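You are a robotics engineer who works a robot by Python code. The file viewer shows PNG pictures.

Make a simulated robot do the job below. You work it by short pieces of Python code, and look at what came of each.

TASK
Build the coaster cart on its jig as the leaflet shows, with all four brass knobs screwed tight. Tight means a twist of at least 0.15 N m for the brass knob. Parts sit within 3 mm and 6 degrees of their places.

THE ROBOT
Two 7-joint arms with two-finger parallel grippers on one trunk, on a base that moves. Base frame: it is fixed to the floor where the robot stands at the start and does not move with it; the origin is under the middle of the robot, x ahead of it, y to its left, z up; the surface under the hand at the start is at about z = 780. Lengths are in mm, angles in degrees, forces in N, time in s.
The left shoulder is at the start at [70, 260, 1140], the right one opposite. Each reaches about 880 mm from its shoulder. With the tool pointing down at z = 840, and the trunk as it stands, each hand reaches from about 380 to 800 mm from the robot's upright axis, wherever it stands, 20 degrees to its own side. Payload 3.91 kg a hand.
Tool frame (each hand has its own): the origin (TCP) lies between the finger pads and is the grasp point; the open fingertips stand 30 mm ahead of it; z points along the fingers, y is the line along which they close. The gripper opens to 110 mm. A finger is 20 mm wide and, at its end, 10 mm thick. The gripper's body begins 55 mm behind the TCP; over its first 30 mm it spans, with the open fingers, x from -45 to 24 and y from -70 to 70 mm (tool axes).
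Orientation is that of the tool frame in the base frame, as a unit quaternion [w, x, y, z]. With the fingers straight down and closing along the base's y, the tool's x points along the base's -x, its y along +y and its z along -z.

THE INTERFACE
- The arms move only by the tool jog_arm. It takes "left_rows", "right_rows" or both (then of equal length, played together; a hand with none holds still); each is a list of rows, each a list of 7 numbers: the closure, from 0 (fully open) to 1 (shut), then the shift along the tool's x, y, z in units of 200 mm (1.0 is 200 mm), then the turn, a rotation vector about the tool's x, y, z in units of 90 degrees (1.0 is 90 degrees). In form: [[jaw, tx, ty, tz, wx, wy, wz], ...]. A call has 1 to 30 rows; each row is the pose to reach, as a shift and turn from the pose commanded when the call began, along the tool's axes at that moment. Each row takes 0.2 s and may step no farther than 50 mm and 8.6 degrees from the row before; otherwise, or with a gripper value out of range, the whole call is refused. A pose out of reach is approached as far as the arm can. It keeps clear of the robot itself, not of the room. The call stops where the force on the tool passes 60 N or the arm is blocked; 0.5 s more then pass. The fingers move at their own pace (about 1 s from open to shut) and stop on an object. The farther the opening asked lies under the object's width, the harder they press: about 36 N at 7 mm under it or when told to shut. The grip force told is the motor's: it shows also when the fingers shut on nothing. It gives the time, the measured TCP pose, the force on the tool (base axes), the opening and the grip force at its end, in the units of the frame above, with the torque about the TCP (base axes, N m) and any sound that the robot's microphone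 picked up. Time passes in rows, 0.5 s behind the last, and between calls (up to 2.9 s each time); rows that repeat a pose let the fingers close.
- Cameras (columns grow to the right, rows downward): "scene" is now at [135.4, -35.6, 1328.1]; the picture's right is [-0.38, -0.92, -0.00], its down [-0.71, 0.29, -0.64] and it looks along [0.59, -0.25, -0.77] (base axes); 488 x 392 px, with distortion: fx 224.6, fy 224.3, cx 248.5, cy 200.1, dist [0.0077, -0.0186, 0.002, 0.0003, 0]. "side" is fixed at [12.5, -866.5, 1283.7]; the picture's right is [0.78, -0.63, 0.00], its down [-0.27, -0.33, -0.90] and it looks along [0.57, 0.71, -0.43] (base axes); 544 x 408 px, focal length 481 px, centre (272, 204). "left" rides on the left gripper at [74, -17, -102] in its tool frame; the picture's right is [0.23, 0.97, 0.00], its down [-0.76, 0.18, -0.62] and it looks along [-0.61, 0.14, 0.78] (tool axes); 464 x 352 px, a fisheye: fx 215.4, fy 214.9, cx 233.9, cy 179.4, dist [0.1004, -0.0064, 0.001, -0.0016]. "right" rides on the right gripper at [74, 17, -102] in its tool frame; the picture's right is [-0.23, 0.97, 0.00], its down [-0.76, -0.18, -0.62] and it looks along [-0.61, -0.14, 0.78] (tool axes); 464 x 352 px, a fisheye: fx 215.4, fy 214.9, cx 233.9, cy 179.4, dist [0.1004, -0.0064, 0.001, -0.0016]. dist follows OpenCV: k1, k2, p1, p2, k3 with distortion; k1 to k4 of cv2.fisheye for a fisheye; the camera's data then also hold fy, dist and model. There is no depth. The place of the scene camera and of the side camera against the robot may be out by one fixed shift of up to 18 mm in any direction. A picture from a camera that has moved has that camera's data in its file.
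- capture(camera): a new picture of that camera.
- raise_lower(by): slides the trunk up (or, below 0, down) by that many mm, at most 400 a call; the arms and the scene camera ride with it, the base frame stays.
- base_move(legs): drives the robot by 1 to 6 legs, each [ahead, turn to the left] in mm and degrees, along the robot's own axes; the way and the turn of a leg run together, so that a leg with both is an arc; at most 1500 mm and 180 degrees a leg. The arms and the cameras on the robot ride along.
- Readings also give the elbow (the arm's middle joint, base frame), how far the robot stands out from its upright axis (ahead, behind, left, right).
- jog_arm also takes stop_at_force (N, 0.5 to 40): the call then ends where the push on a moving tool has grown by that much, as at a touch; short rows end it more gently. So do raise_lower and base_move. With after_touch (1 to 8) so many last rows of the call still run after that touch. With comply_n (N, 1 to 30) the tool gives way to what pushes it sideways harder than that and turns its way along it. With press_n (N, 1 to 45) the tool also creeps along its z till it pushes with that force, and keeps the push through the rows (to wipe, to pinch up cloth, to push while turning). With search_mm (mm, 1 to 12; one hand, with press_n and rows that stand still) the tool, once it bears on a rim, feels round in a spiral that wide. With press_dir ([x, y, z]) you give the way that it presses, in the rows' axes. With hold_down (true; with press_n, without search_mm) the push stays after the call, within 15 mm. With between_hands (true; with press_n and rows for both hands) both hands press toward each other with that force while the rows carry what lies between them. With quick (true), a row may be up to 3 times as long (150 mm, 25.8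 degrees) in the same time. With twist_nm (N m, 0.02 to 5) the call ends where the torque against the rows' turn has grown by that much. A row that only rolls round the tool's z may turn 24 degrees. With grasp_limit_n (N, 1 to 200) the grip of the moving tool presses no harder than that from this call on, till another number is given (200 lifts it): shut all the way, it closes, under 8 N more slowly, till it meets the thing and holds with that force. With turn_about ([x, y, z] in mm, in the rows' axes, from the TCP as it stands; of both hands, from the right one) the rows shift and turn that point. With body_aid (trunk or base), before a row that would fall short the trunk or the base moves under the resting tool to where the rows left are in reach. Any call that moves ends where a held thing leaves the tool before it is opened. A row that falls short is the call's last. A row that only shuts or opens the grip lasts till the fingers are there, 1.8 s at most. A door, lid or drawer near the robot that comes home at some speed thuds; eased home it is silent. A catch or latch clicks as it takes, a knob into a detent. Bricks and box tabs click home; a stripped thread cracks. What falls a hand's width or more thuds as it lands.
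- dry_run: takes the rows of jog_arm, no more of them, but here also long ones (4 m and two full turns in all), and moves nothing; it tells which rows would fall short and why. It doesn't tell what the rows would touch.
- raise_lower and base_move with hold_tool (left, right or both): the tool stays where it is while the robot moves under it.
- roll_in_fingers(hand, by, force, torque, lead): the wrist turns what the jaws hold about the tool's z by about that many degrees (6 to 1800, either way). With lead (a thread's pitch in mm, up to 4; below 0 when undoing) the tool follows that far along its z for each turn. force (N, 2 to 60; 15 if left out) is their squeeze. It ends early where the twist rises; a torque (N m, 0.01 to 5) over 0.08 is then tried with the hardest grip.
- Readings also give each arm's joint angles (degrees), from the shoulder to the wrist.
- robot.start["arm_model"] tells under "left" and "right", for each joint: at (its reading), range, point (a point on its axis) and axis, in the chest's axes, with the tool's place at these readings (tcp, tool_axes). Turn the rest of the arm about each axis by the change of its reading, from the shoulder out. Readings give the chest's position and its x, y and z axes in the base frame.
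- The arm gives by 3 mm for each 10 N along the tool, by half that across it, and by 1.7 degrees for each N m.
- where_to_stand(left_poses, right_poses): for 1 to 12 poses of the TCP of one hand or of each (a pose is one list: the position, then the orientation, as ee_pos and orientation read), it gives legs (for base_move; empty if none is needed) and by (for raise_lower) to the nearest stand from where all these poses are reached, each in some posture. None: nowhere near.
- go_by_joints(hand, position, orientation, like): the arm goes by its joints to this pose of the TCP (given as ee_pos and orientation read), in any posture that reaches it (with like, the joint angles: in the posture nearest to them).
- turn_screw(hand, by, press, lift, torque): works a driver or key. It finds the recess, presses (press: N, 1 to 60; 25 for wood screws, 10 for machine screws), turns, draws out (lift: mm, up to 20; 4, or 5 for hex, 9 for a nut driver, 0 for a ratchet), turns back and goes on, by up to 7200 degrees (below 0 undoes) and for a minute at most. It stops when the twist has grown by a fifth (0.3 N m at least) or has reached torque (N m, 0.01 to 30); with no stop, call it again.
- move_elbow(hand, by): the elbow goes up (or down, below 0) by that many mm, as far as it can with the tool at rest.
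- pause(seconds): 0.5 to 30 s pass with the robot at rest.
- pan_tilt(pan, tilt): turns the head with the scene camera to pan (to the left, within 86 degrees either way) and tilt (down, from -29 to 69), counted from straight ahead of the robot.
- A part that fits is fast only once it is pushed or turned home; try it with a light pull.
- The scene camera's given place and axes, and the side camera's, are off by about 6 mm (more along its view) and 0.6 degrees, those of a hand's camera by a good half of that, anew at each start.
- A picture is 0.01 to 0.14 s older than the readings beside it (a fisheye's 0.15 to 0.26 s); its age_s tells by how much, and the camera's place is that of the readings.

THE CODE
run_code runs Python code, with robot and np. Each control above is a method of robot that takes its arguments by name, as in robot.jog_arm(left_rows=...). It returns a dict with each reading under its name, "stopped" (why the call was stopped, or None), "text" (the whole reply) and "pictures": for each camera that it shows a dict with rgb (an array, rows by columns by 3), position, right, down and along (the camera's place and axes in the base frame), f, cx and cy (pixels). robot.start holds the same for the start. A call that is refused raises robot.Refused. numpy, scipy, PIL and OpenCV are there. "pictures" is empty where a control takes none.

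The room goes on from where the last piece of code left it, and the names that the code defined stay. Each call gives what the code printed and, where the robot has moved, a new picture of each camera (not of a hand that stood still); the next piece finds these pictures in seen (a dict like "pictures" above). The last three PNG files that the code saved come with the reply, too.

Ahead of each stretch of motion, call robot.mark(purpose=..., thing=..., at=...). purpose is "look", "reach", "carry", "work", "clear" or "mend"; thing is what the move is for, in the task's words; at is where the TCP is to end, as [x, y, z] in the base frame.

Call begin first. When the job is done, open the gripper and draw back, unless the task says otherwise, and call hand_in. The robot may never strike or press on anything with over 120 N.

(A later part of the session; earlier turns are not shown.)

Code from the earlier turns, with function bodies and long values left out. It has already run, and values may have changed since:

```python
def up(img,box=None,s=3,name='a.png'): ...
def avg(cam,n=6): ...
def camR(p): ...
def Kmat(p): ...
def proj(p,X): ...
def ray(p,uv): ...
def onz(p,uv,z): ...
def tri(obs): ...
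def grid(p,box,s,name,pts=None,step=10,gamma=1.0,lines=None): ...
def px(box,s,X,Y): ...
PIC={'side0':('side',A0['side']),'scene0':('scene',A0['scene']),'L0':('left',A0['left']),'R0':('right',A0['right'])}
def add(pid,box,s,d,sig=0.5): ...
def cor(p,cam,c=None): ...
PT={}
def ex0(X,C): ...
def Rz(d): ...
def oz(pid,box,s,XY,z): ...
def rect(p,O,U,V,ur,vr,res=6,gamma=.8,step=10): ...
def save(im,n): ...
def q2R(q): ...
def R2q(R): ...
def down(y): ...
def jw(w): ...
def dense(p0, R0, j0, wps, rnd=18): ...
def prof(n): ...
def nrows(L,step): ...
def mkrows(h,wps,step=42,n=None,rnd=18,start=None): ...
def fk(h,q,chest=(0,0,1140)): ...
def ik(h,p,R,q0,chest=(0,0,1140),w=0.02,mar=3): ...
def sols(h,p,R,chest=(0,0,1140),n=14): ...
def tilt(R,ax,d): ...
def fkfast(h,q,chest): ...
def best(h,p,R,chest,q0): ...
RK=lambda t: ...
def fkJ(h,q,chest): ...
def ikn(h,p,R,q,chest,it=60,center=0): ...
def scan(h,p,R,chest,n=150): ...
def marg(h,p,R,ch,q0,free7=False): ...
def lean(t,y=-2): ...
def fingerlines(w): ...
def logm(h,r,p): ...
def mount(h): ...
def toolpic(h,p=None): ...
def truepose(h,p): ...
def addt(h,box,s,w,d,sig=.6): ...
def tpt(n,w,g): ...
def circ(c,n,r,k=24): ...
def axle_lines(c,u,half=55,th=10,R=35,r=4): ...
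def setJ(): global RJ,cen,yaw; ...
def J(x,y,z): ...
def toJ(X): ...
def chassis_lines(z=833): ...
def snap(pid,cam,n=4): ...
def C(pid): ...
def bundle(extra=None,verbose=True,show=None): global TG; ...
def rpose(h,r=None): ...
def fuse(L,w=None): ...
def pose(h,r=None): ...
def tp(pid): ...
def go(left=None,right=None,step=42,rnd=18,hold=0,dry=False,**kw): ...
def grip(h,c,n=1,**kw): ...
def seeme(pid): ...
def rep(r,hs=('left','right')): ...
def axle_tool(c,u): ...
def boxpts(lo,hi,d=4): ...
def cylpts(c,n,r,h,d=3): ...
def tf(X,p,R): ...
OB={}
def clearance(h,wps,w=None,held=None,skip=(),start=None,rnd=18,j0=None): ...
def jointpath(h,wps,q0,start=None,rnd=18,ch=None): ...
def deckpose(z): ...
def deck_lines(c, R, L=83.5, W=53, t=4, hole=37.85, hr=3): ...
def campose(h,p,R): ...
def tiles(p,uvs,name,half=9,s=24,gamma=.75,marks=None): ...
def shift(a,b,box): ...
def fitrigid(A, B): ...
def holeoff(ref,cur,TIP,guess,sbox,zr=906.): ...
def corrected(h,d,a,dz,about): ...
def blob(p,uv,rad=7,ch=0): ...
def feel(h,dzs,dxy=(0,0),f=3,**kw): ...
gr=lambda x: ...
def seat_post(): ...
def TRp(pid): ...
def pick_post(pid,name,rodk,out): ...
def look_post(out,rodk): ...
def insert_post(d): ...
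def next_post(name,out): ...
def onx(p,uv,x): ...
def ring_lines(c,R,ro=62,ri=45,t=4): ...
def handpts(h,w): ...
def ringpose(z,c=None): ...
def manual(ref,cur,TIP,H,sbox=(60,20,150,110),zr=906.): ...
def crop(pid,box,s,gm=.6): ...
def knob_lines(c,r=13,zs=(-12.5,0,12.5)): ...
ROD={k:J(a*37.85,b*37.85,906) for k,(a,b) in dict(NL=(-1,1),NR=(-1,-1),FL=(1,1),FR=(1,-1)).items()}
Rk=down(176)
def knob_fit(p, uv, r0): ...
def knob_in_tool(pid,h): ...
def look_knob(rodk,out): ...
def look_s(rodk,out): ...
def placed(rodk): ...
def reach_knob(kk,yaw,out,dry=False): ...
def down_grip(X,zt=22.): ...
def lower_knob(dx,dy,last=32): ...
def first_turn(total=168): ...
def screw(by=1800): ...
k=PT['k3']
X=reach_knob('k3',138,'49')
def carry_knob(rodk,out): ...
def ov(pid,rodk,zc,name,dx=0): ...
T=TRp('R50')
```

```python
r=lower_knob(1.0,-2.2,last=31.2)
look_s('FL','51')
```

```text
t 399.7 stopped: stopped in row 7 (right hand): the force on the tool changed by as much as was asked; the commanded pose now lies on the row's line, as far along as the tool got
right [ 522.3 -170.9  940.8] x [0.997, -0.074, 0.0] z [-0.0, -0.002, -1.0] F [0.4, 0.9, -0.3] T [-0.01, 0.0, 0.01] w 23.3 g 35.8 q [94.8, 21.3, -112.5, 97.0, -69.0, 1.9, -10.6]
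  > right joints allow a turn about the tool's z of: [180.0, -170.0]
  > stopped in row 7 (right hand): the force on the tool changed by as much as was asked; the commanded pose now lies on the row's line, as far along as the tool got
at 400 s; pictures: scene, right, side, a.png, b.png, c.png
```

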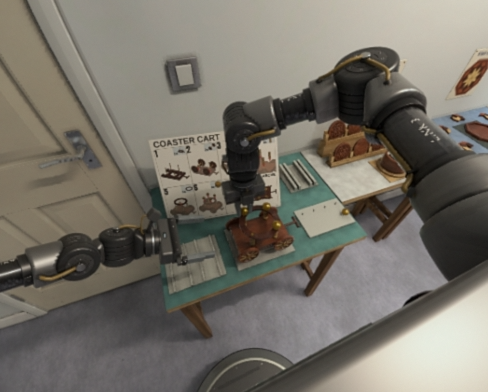

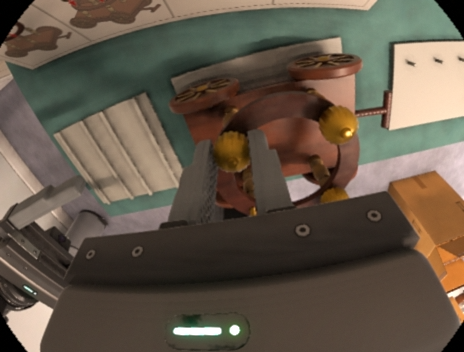

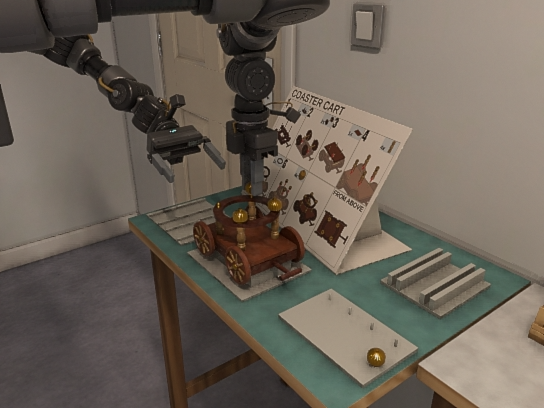

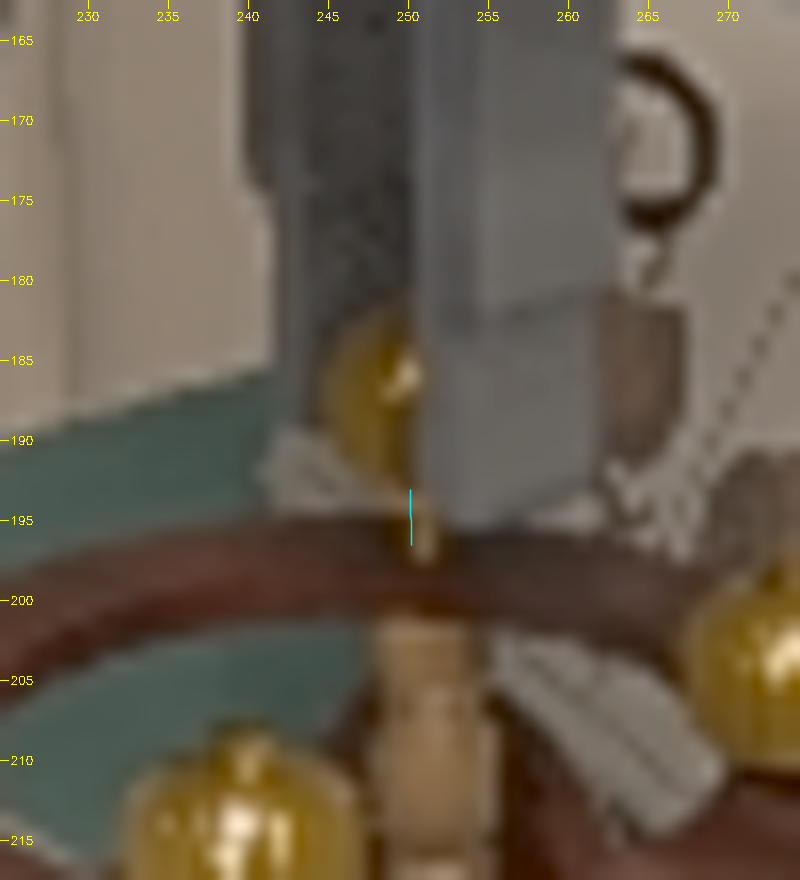

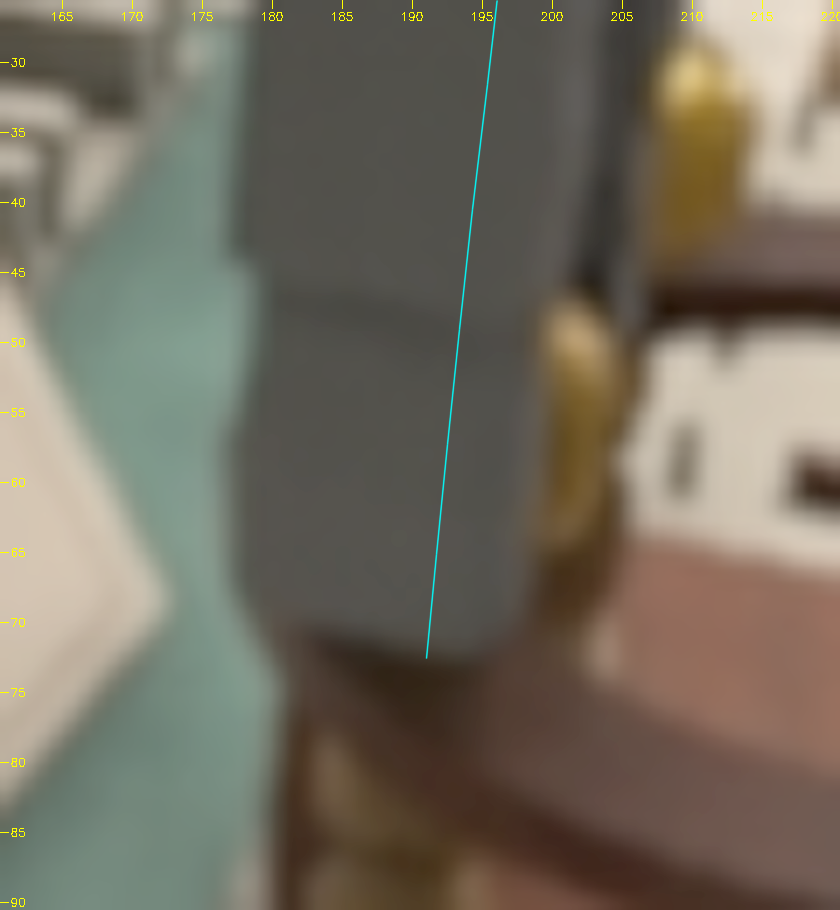

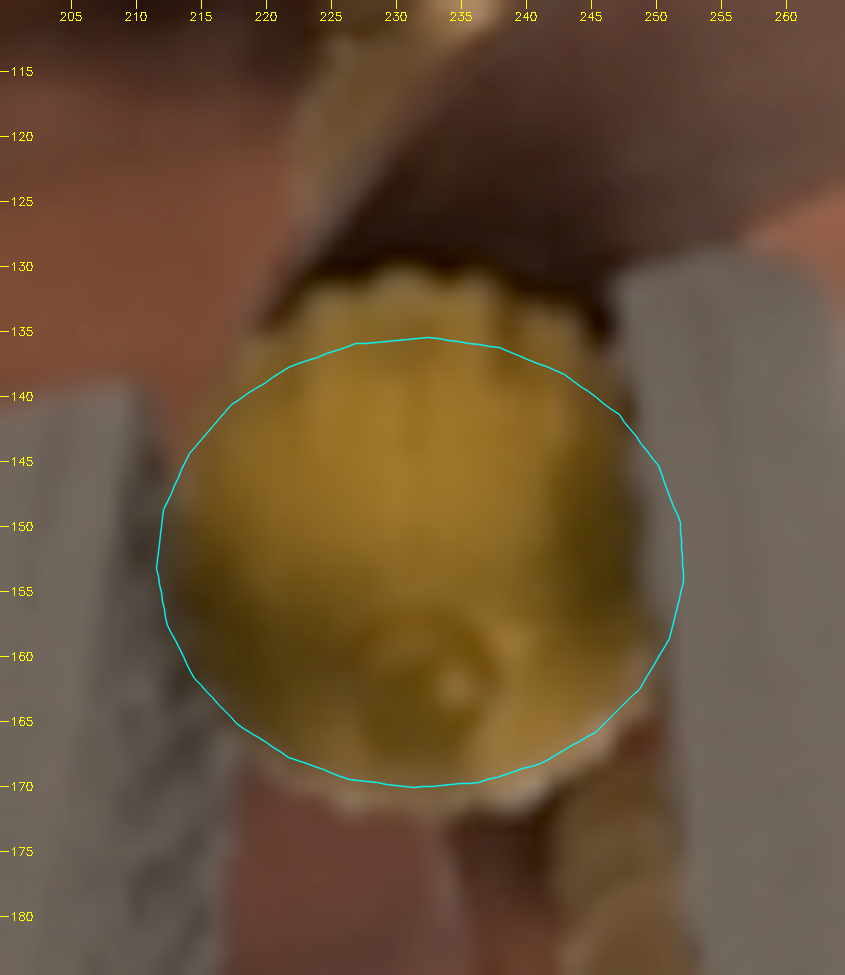

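```python
snap('L51b','left',24); snap('side51b','side',24)
c=C('L51b'); rod=ROD['FL']
for pid,zc,nm in (('L51b',940.8-22.5,'a.png'),('L50',961.4-22.5,'b.png')):
    c=C(pid); ctr=np.r_[rod[:2],zc]; u_,v_=proj(c,ctr)[0].astype(int); d=ctr-c['position']; d/=np.linalg.norm(d)
    print(proj(c,ctr),proj(c,rod),c['position'])
    grid(c,(u_-22,v_-20,u_+22,v_+22),20,nm,gamma=.6,step=2,lines=[circ(ctr,d,13.4)])
np.set_printoptions(linewidth=220)
im=PIC['L51b'][1]['rgb'].astype(float)
for v in (48,52,56,60,64,68): print(v,'R-B',np.round(im[v,173:183,0]-im[v,173:183,2]).astype(int),'G',np.round(im[v,173:183,1]).astype(int),'|',np.round(im[v,197:209,0]).astype(int))
im=PIC['L50'][1]['rgb'].astype(float)
for v in (30,34,38,42,46,50): print(v,'R-B',np.round(im[v,175:185,0]-im[v,175:185,2]).astype(int),'G',np.round(im[v,175:185,1]).astype(int),'|',np.round(im[v,200:212,0]).astype(int))
for v in (64,66,68,70,72): print(v,np.round(im[v,186:198,0]-im[v,186:198,2]).astype(int))
c=C('side51b'); grid(c,(238,176,264,204),30,'c.png',gamma=.6,step=2)
```

```text
[[192.51  56.82]] [[191.51  66.76]] [ 494.55   46.07 1036.4 ]
[[194.56  38.83]] [[191.6   66.79]] [ 494.65   45.97 1036.4 ]
48 R-B [-13 -14 -14 -14 -12  -7  -2   3   5   6] G [119 121 122 124 120 100  71  52  46  46] | [ 50  52  64  90 110 103  73  52  57  51  32  22]
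52 R-B [-14 -14 -13 -13  -9  -4   2   5   6   6] G [125 126 127 128 118  87  59  51  50  49] | [ 49  55  69  85 100 118 120 101  76  72 120 173]
56 R-B [-13 -12 -10  -6   0   4   6   6   7   6] G [117 118 117 107  85  62  52  51  50  50] | [ 52  58  64  63  68  78  79  71  78 124 167 171]
60 R-B [-14 -13 -10  -4   3   6   8   7   7   6] G [123 123 120 104  78  58  52  52  51  51] | [ 54  61  67  65  69  80  78  68  94 143 165 142]
64 R-B [-10 -10  -8  -3   3   7   8   7   7   7] G [123 125 124 110  82  59  53  52  52  52] | [ 57  62  64  67  68  59  52  54  75 106 127 135]
68 R-B [  2  -7 -10  -7  -1   5   8   8   8   8] G [122 115 120 116  94  67  54  52  52  52] | [ 54  51  43  40  42  45  54  74  96 109 115 118]
30 R-B [  3  -5 -11 -12  -9  -4   2   5   6   6] G [119 116 119 121 113  85  58  50  49  48] | [ 49  51  61  80  92  84  59  40  64 124 170 169]
34 R-B [ -7 -11 -12 -10  -6   0   4   6   7   6] G [112 117 120 117  99  68  51  49  49  48] | [ 55  59  75  99 113 122 128 123 113 113 123 127]
38 R-B [-12 -13 -11  -9  -3   2   6   7   7   7] G [113 119 123 118  90  60  50  50  50  50] | [55 60 67 67 76 91 95 93 89 89 92 93]
42 R-B [-12 -12 -11  -7  -2   3   6   7   7   7] G [110 112 114 105  75  54  51  51  51  51] | [ 57  63  71  74  84 101 102  91  82  80  81  84]
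46 R-B [-14 -13 -12  -7  -1   4   6   7   7   7] G [116 117 113  96  69  53  51  51  52  51] | [ 62  74  87  94 102 108  93  62  40  37  38  40]
50 R-B [-15 -15 -12  -8  -1   4   7   7   7   7] G [129 130 126 108  78  55  51  51  51  52] | [ 54  45  33  28  29  31  42  73 107 121 124 115]
64 [23 24 27 34 43 51 54 50 43 39 37 36]
66 [22 24 32 45 62 74 76 69 59 48 42 38]
68 [21 25 34 51 68 78 79 71 58 46 40 36]
70 [21 24 32 46 61 71 71 63 48 38 32 32]
72 [20 22 25 35 45 52 56 51 42 35 32 31]
at 400 s; pictures: a.png, b.png, c.png
```

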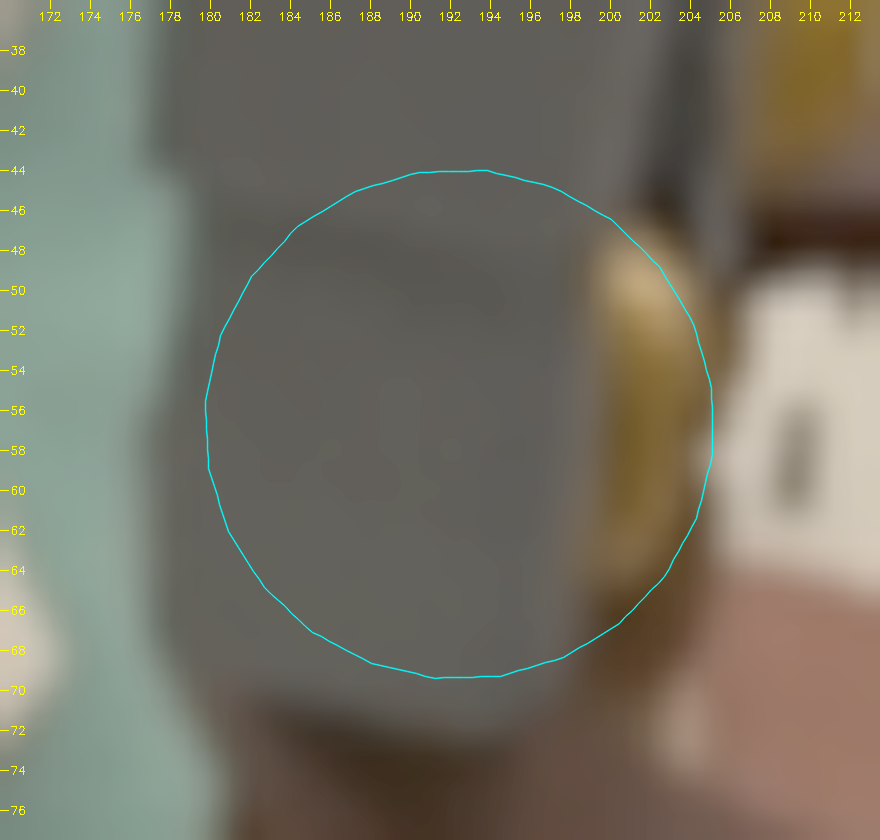

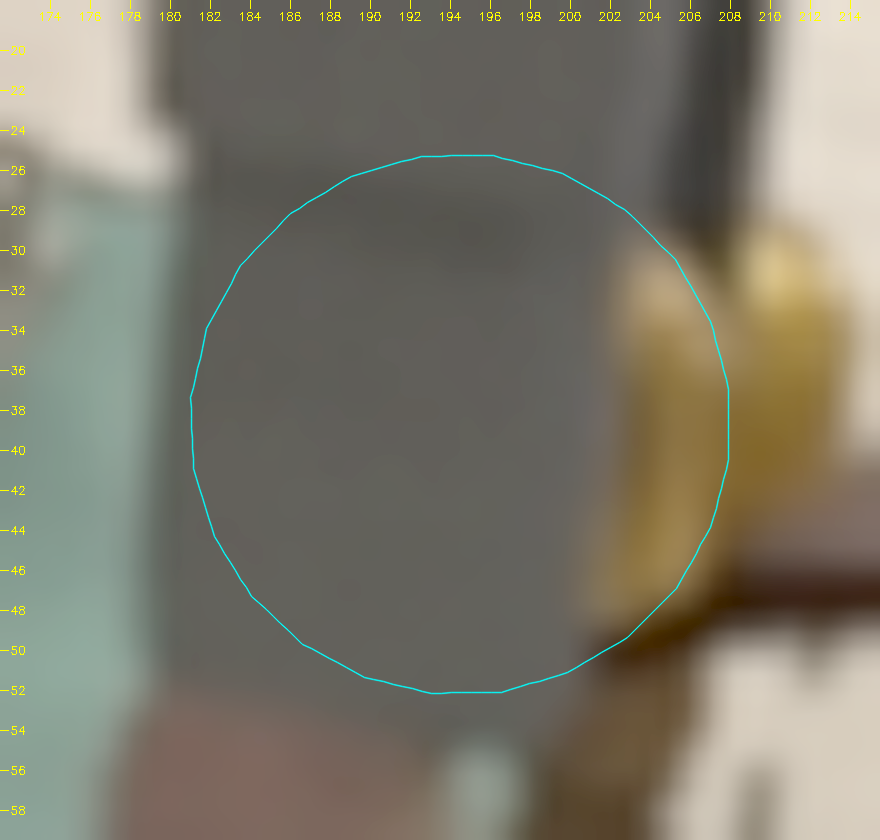

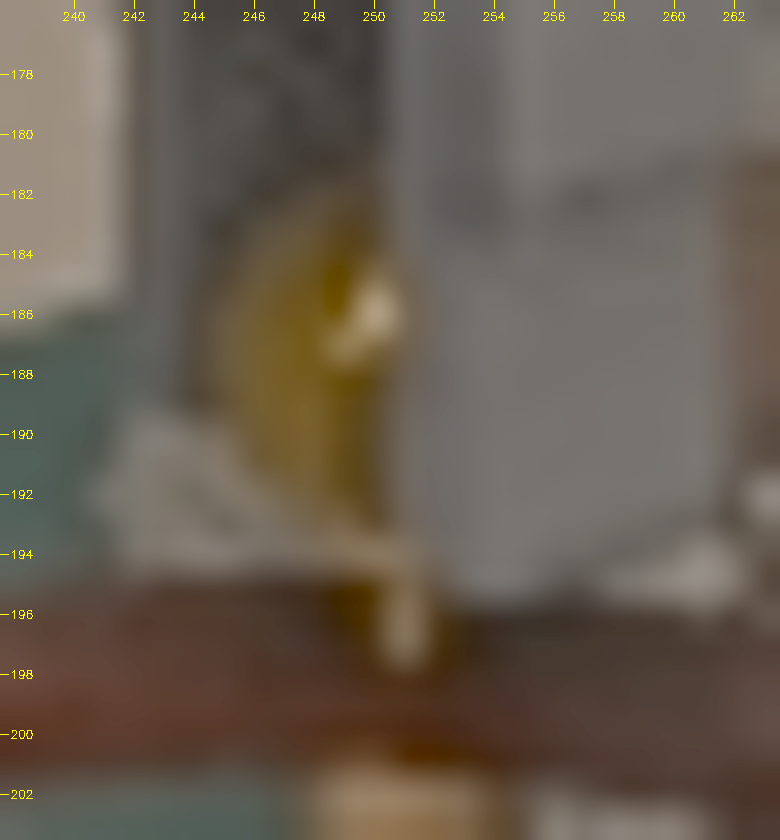

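```python
r=robot.jog_arm(right_rows=[[1.0,0,0,0,0,0,0]]*3,press_n=5,search_mm=3); rep(r,['right'])
print([l for l in r['text'].split('\n') if not l.startswith('left')])
look_s('FL','52')
```

```text
t 405.0 stopped: stopped in row 3 (right hand): it sank and bears again, or is held from two sides; the commanded pose is now the measured one
right [ 521.6 -168.   936.6] x [0.997, -0.078, 0.002] z [0.002, -0.006, -1.0] F [-2.0, -3.3, 0.9] T [-0.01, 0.09, -0.02] w 23.3 g 35.8 q [94.2, 20.9, -112.3, 96.9, -69.2, 1.3, -10.1]
  > right joints allow a turn about the tool's z of: [180.0, -170.0]
  > the right tool went since the first touch: [-1.5, 1.8, 0.0]
  > stopped in row 3 (right hand): it sank and bears again, or is held from two sides; the commanded pose is now the measured one
['clock: 405.0', 'right_ee_pos: [521.6, -168.0, 936.6]', 'right_orientation: [0.003, 0.999, -0.039, 0.001]', 'right_ft_force: [-2.0, -3.3, 0.9]', 'right_mean force: [-0.91, 0.26, 4.06]', 'right_wrist_torque: [-0.01, 0.09, -0.02]', 'right_gripper_width: 23.3', 'right_grasp_force: 35.8', 'right_joint angles: [94.2, 20.9, -112.3, 96.9, -69.2, 1.3, -10.1]', 'right_elbow: [434.9, -366.5, 1287.2]', "right joints allow a turn about the tool's z of: [180.0, -170.0]", 'the right tool went since the first touch: [-1.5, 1.8, 0.0]', 'trunk travel left (down, up): [-782.0, 158.0]', 'robot x, y, heading: [1.5, 2.0, 0.1]', 'stands out: [621.0, 284.0, 493.0, 442.0]', 'chest position: [0.5, -0.4, 1272.1]', 'chest axes: [[1.0, 0.0001, -0.0001], [-0.0001, 1.0, 0.0002], [0.0001, -0.0002, 1.0]]', 'head pan, tilt: [-22.5, 50.1]', 'stopped in row 3 (right hand): it sank and bears again, or is held from two sides; the commanded pose is now the measured one']
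at 405 s; pictures: scene, right, side, a.png, b.png, c.png
```

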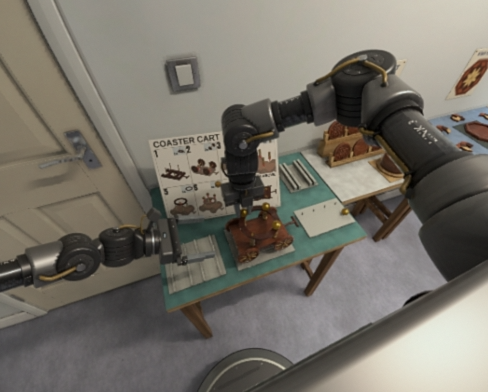

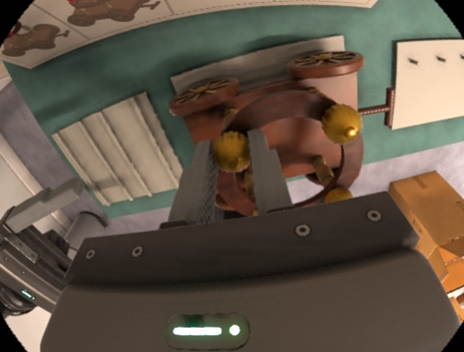

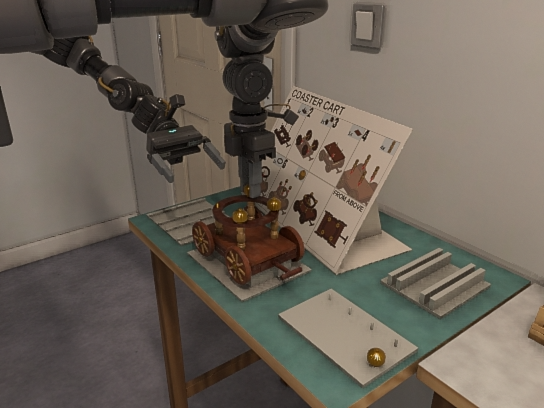

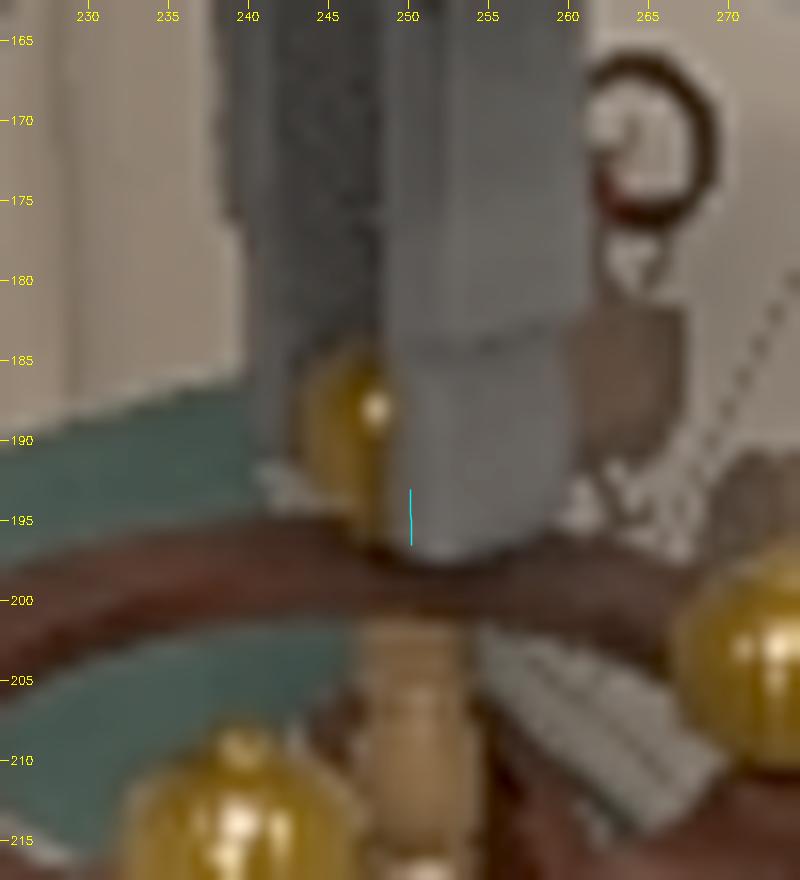

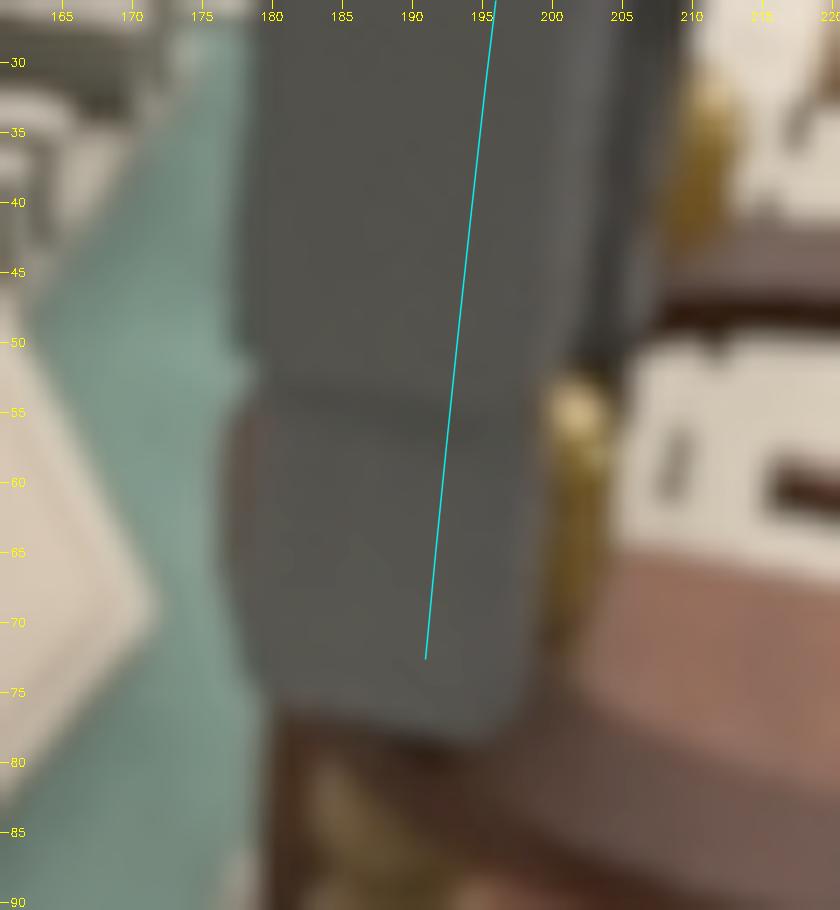

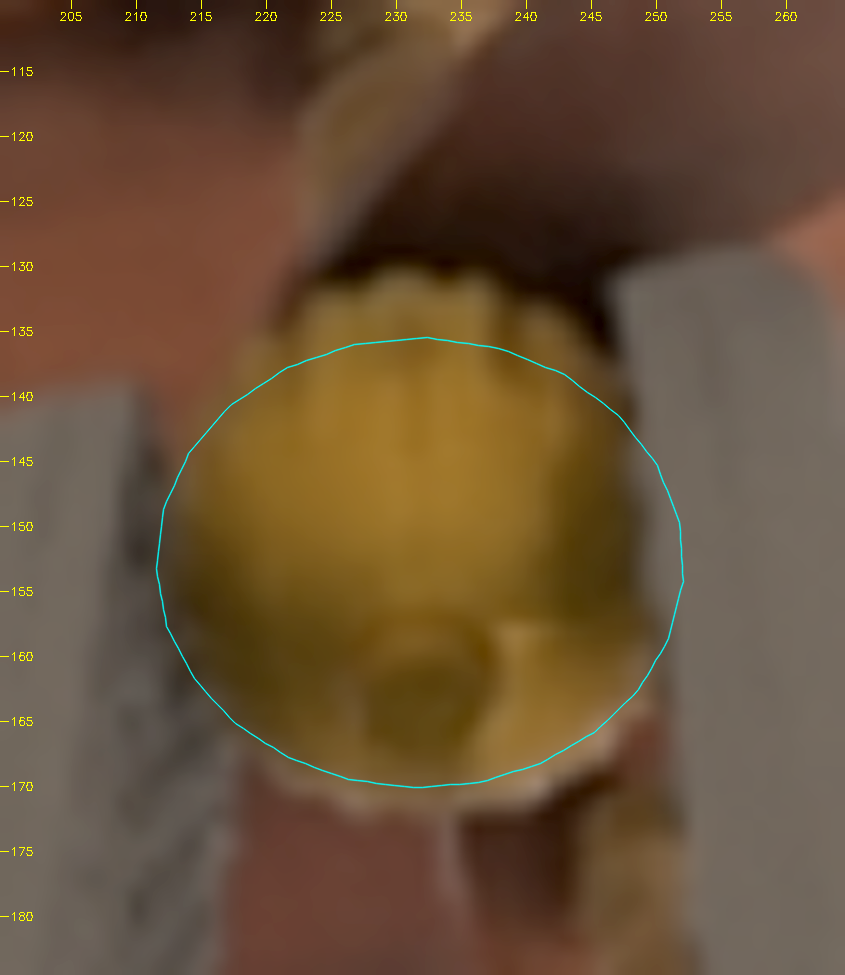

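```python
def first_turn(total=168,dxy=(0,0)):
    p,R=pose('right'); d=R.T@np.array([dxy[0],dxy[1],0])/200
    robot.mark(purpose='work',thing='brass knob',at=[float(p[0]),float(p[1]),float(p[2]-4)])
    n=int(np.ceil((total-20)/22)); ang=[8]+list(np.linspace(8,total-12,n+1)[1:])+[total]
    rows=[[1.0,float(d[0]),float(d[1]),0,0,0,float(a/90)] for a in ang]
    r=robot.jog_arm(right_rows=rows,press_n=4,twist_nm=0.12); rep(r,['right']); return r
r=first_turn(160,(0,-1.0))
look_s('FL','53')
```

```text
t 407.3 stopped: None
right [ 521.7 -168.1  936.1] x [-0.964, -0.267, -0.003] z [0.005, -0.003, -1.0] F [0.4, -0.9, 2.6] T [0.0, 0.05, 0.02] w 23.3 g 36.1 q [83.2, 23.1, -93.1, 94.2, -84.8, -7.0, 145.4]
  > right joints allow a turn about the tool's z of: [20.0, -330.0]
at 407 s; pictures: scene, right, side, a.png, b.png, c.png
```

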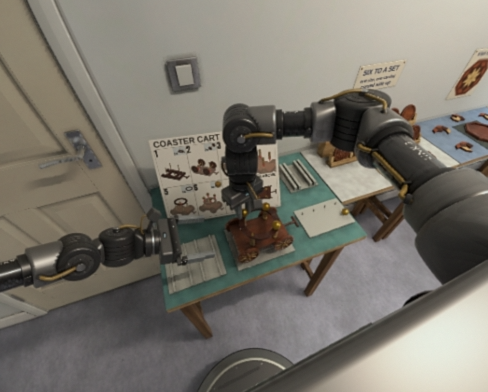

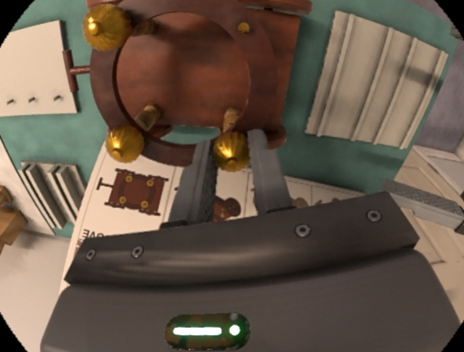

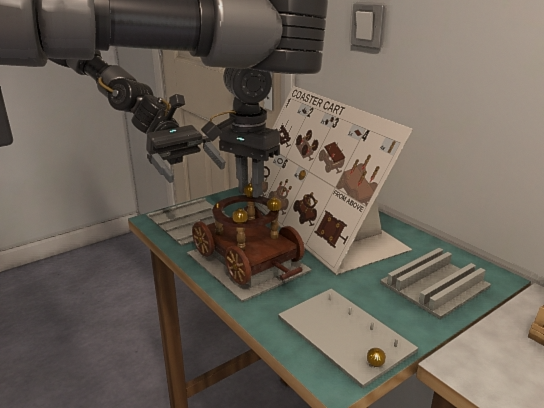

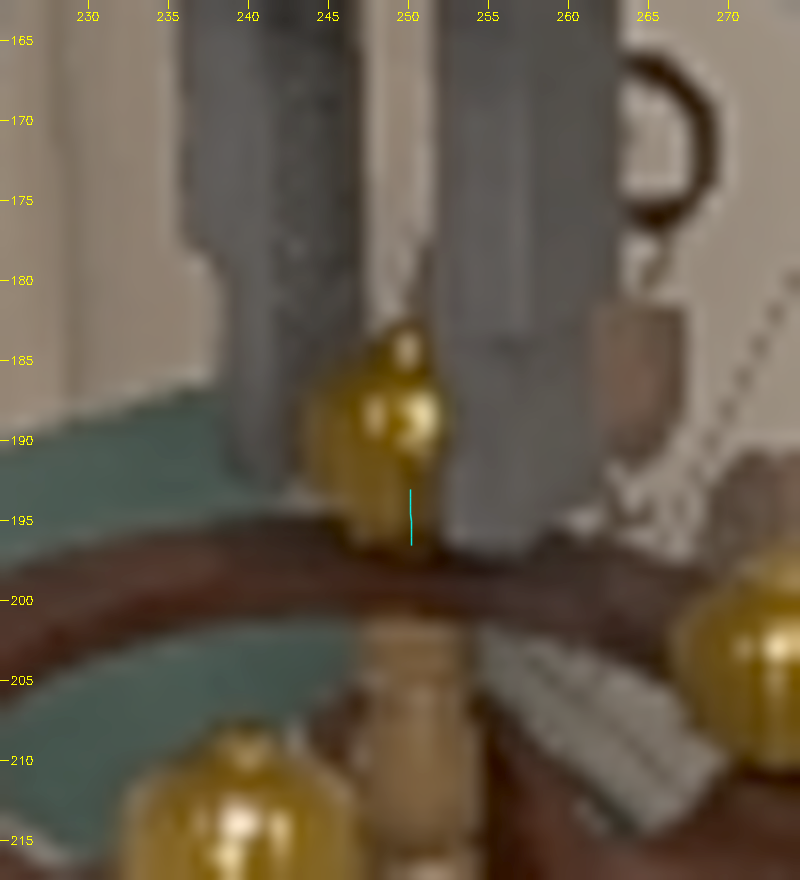

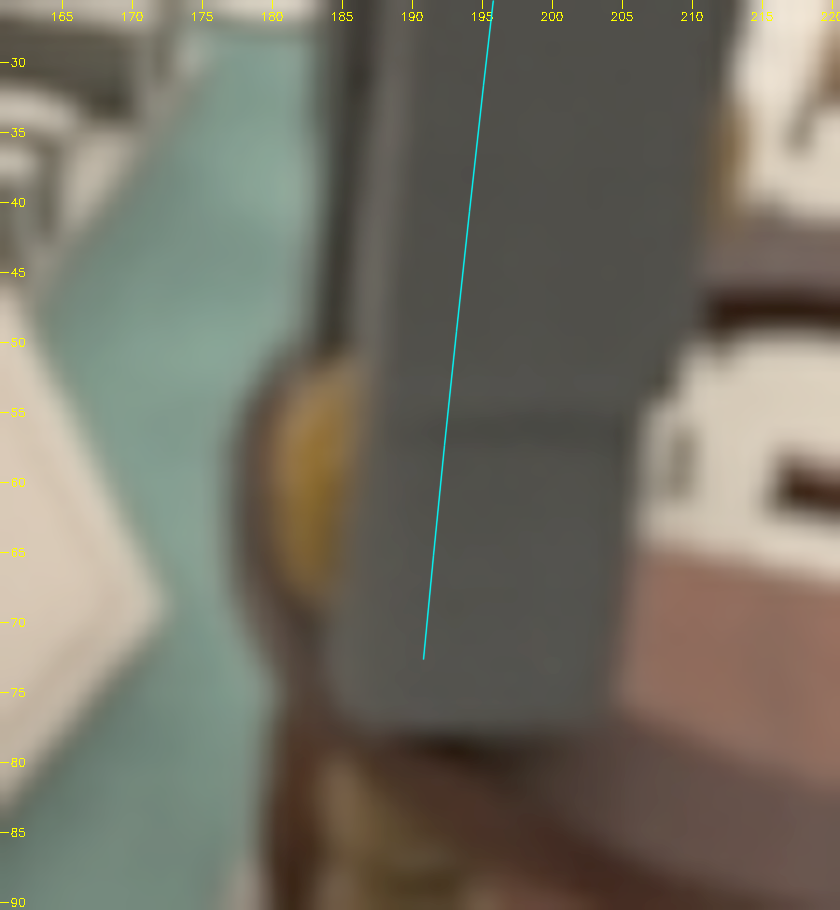

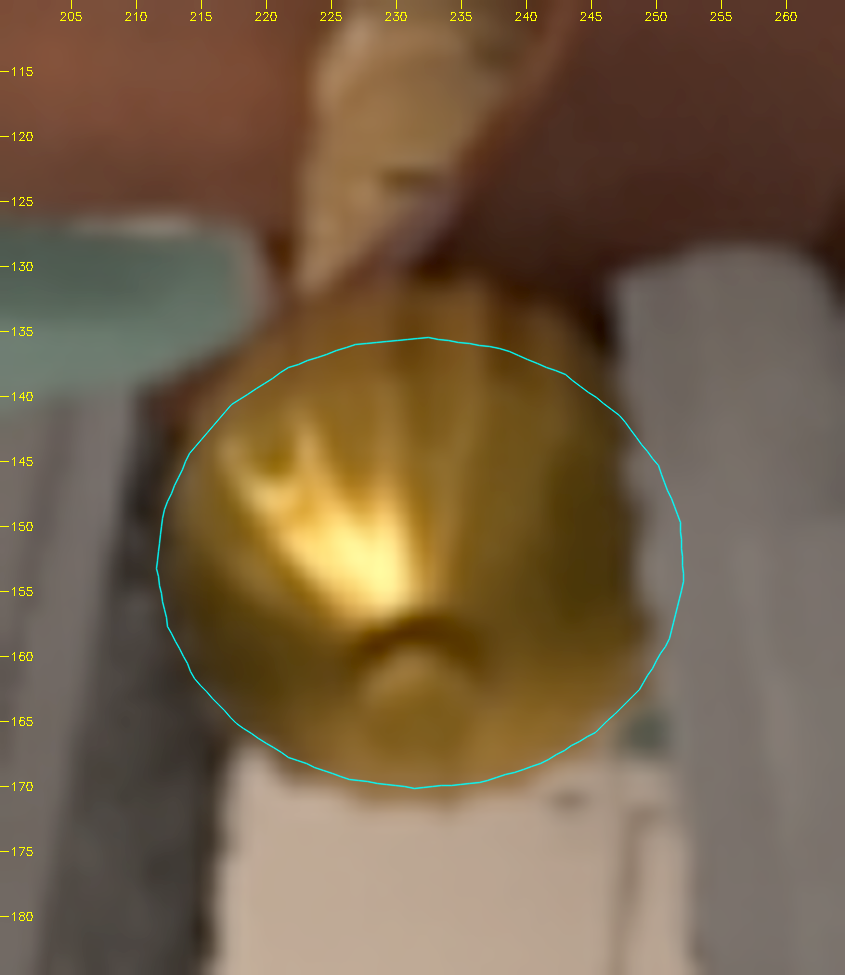

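```python
r=screw()
look_s('FL','54')
```

```text
t 474.0 stopped: None
right [ 523.4 -170.6  933.2] x [-0.967, -0.256, 0.017] z [-0.015, -0.01, -1.0] F [0.1, -0.7, -1.2] T [-0.06, 0.03, -0.02] w 38.0 g 0.1 q [83.3, 22.8, -93.7, 92.9, -84.8, -6.0, 145.2]
  > fingers rolled: 1080.0
  > strokes: 7
[]
at 474 s; pictures: scene, right, side, a.png, b.png, c.png
```

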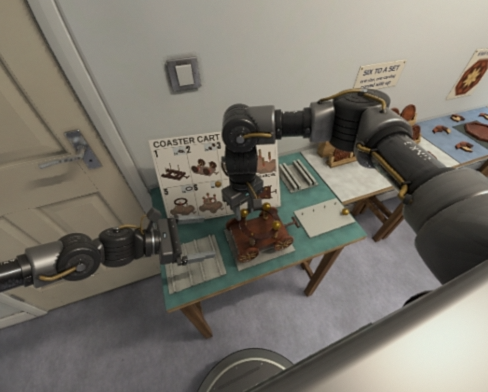

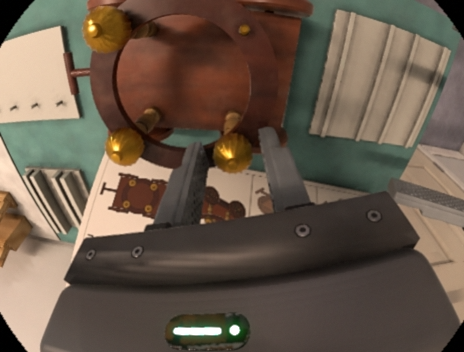

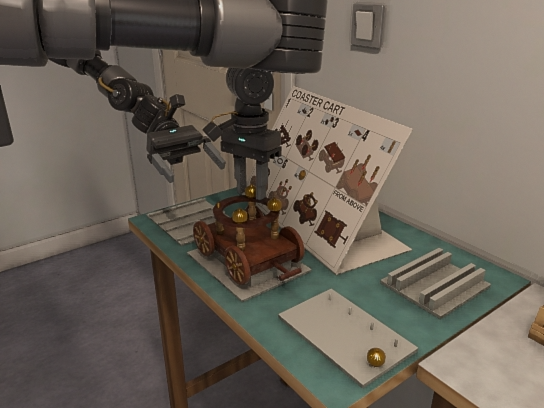

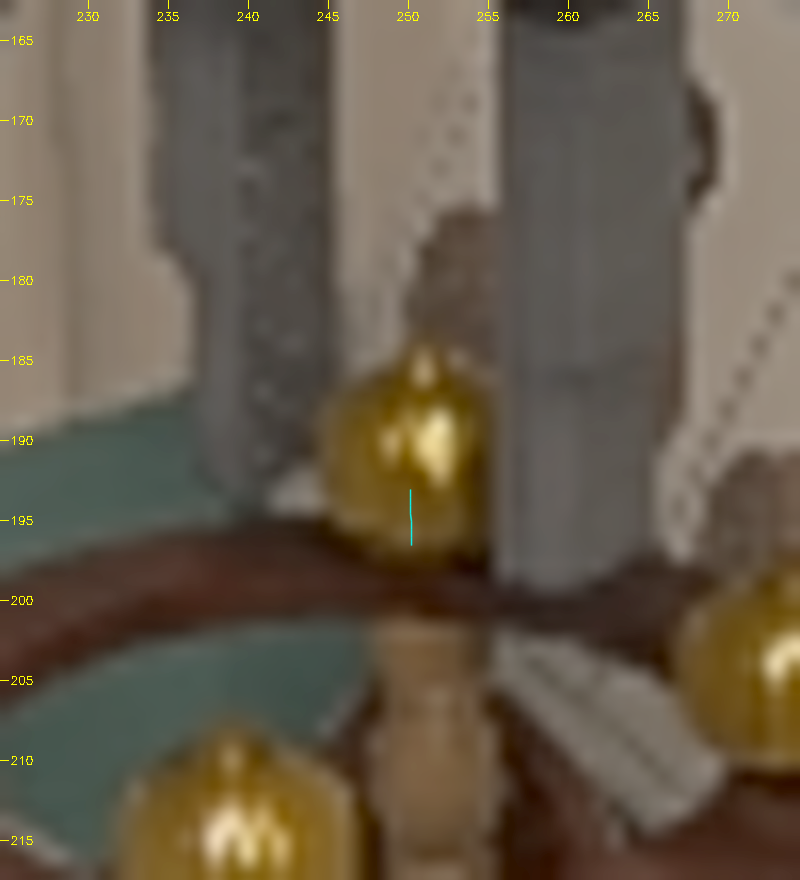

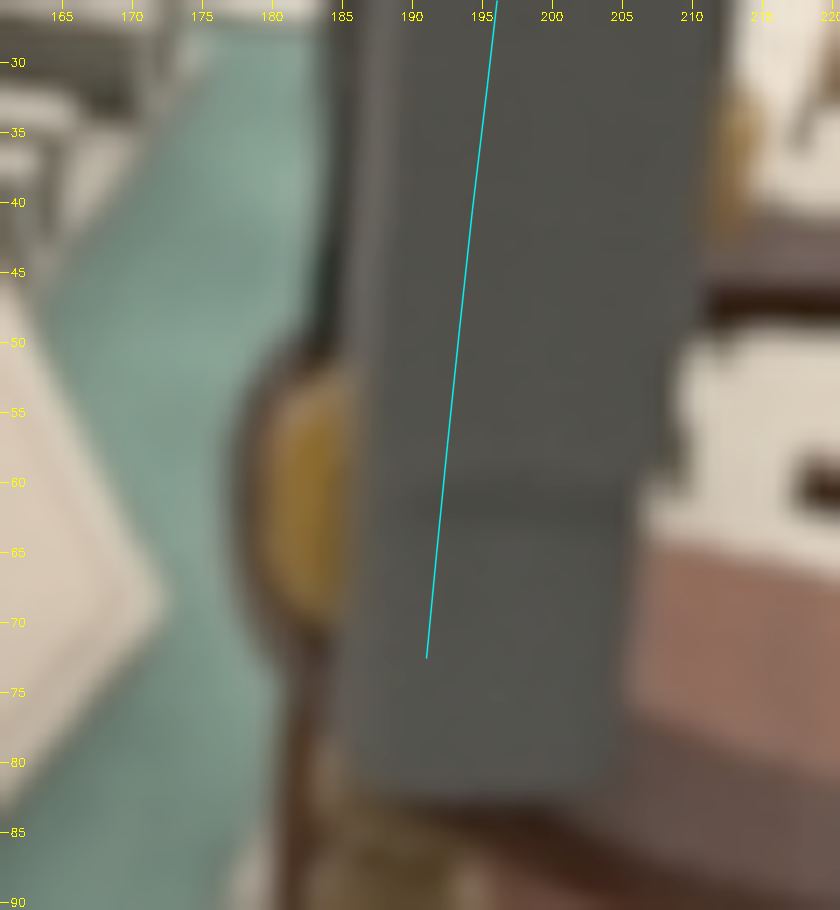

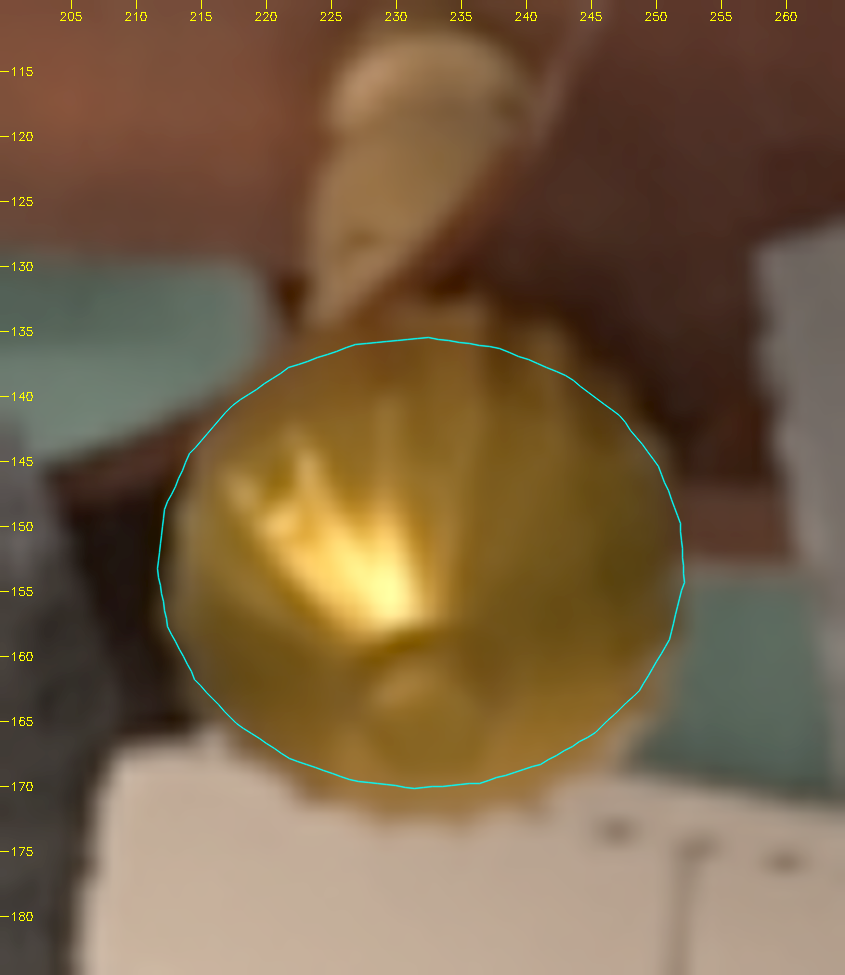

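```python
r=screw(900)
look_s('FL','55')
```

```text
t 518.9 stopped: the twist at the wrist rose to the torque asked for
right [ 523.  -170.2  931.9] x [0.165, -0.986, 0.01] z [-0.01, -0.012, -1.0] F [-0.5, -0.6, -0.1] T [0.01, 0.0, 0.0] w 37.9 g 0.0 q [85.1, 22.6, -97.3, 93.3, -81.8, -4.8, 61.2]
  > fingers rolled: 451.0
  > strokes: 5
  > stopped: the twist at the wrist rose to the torque asked for
[]
at 519 s; pictures: scene, right, side, a.png, b.png, c.png
```

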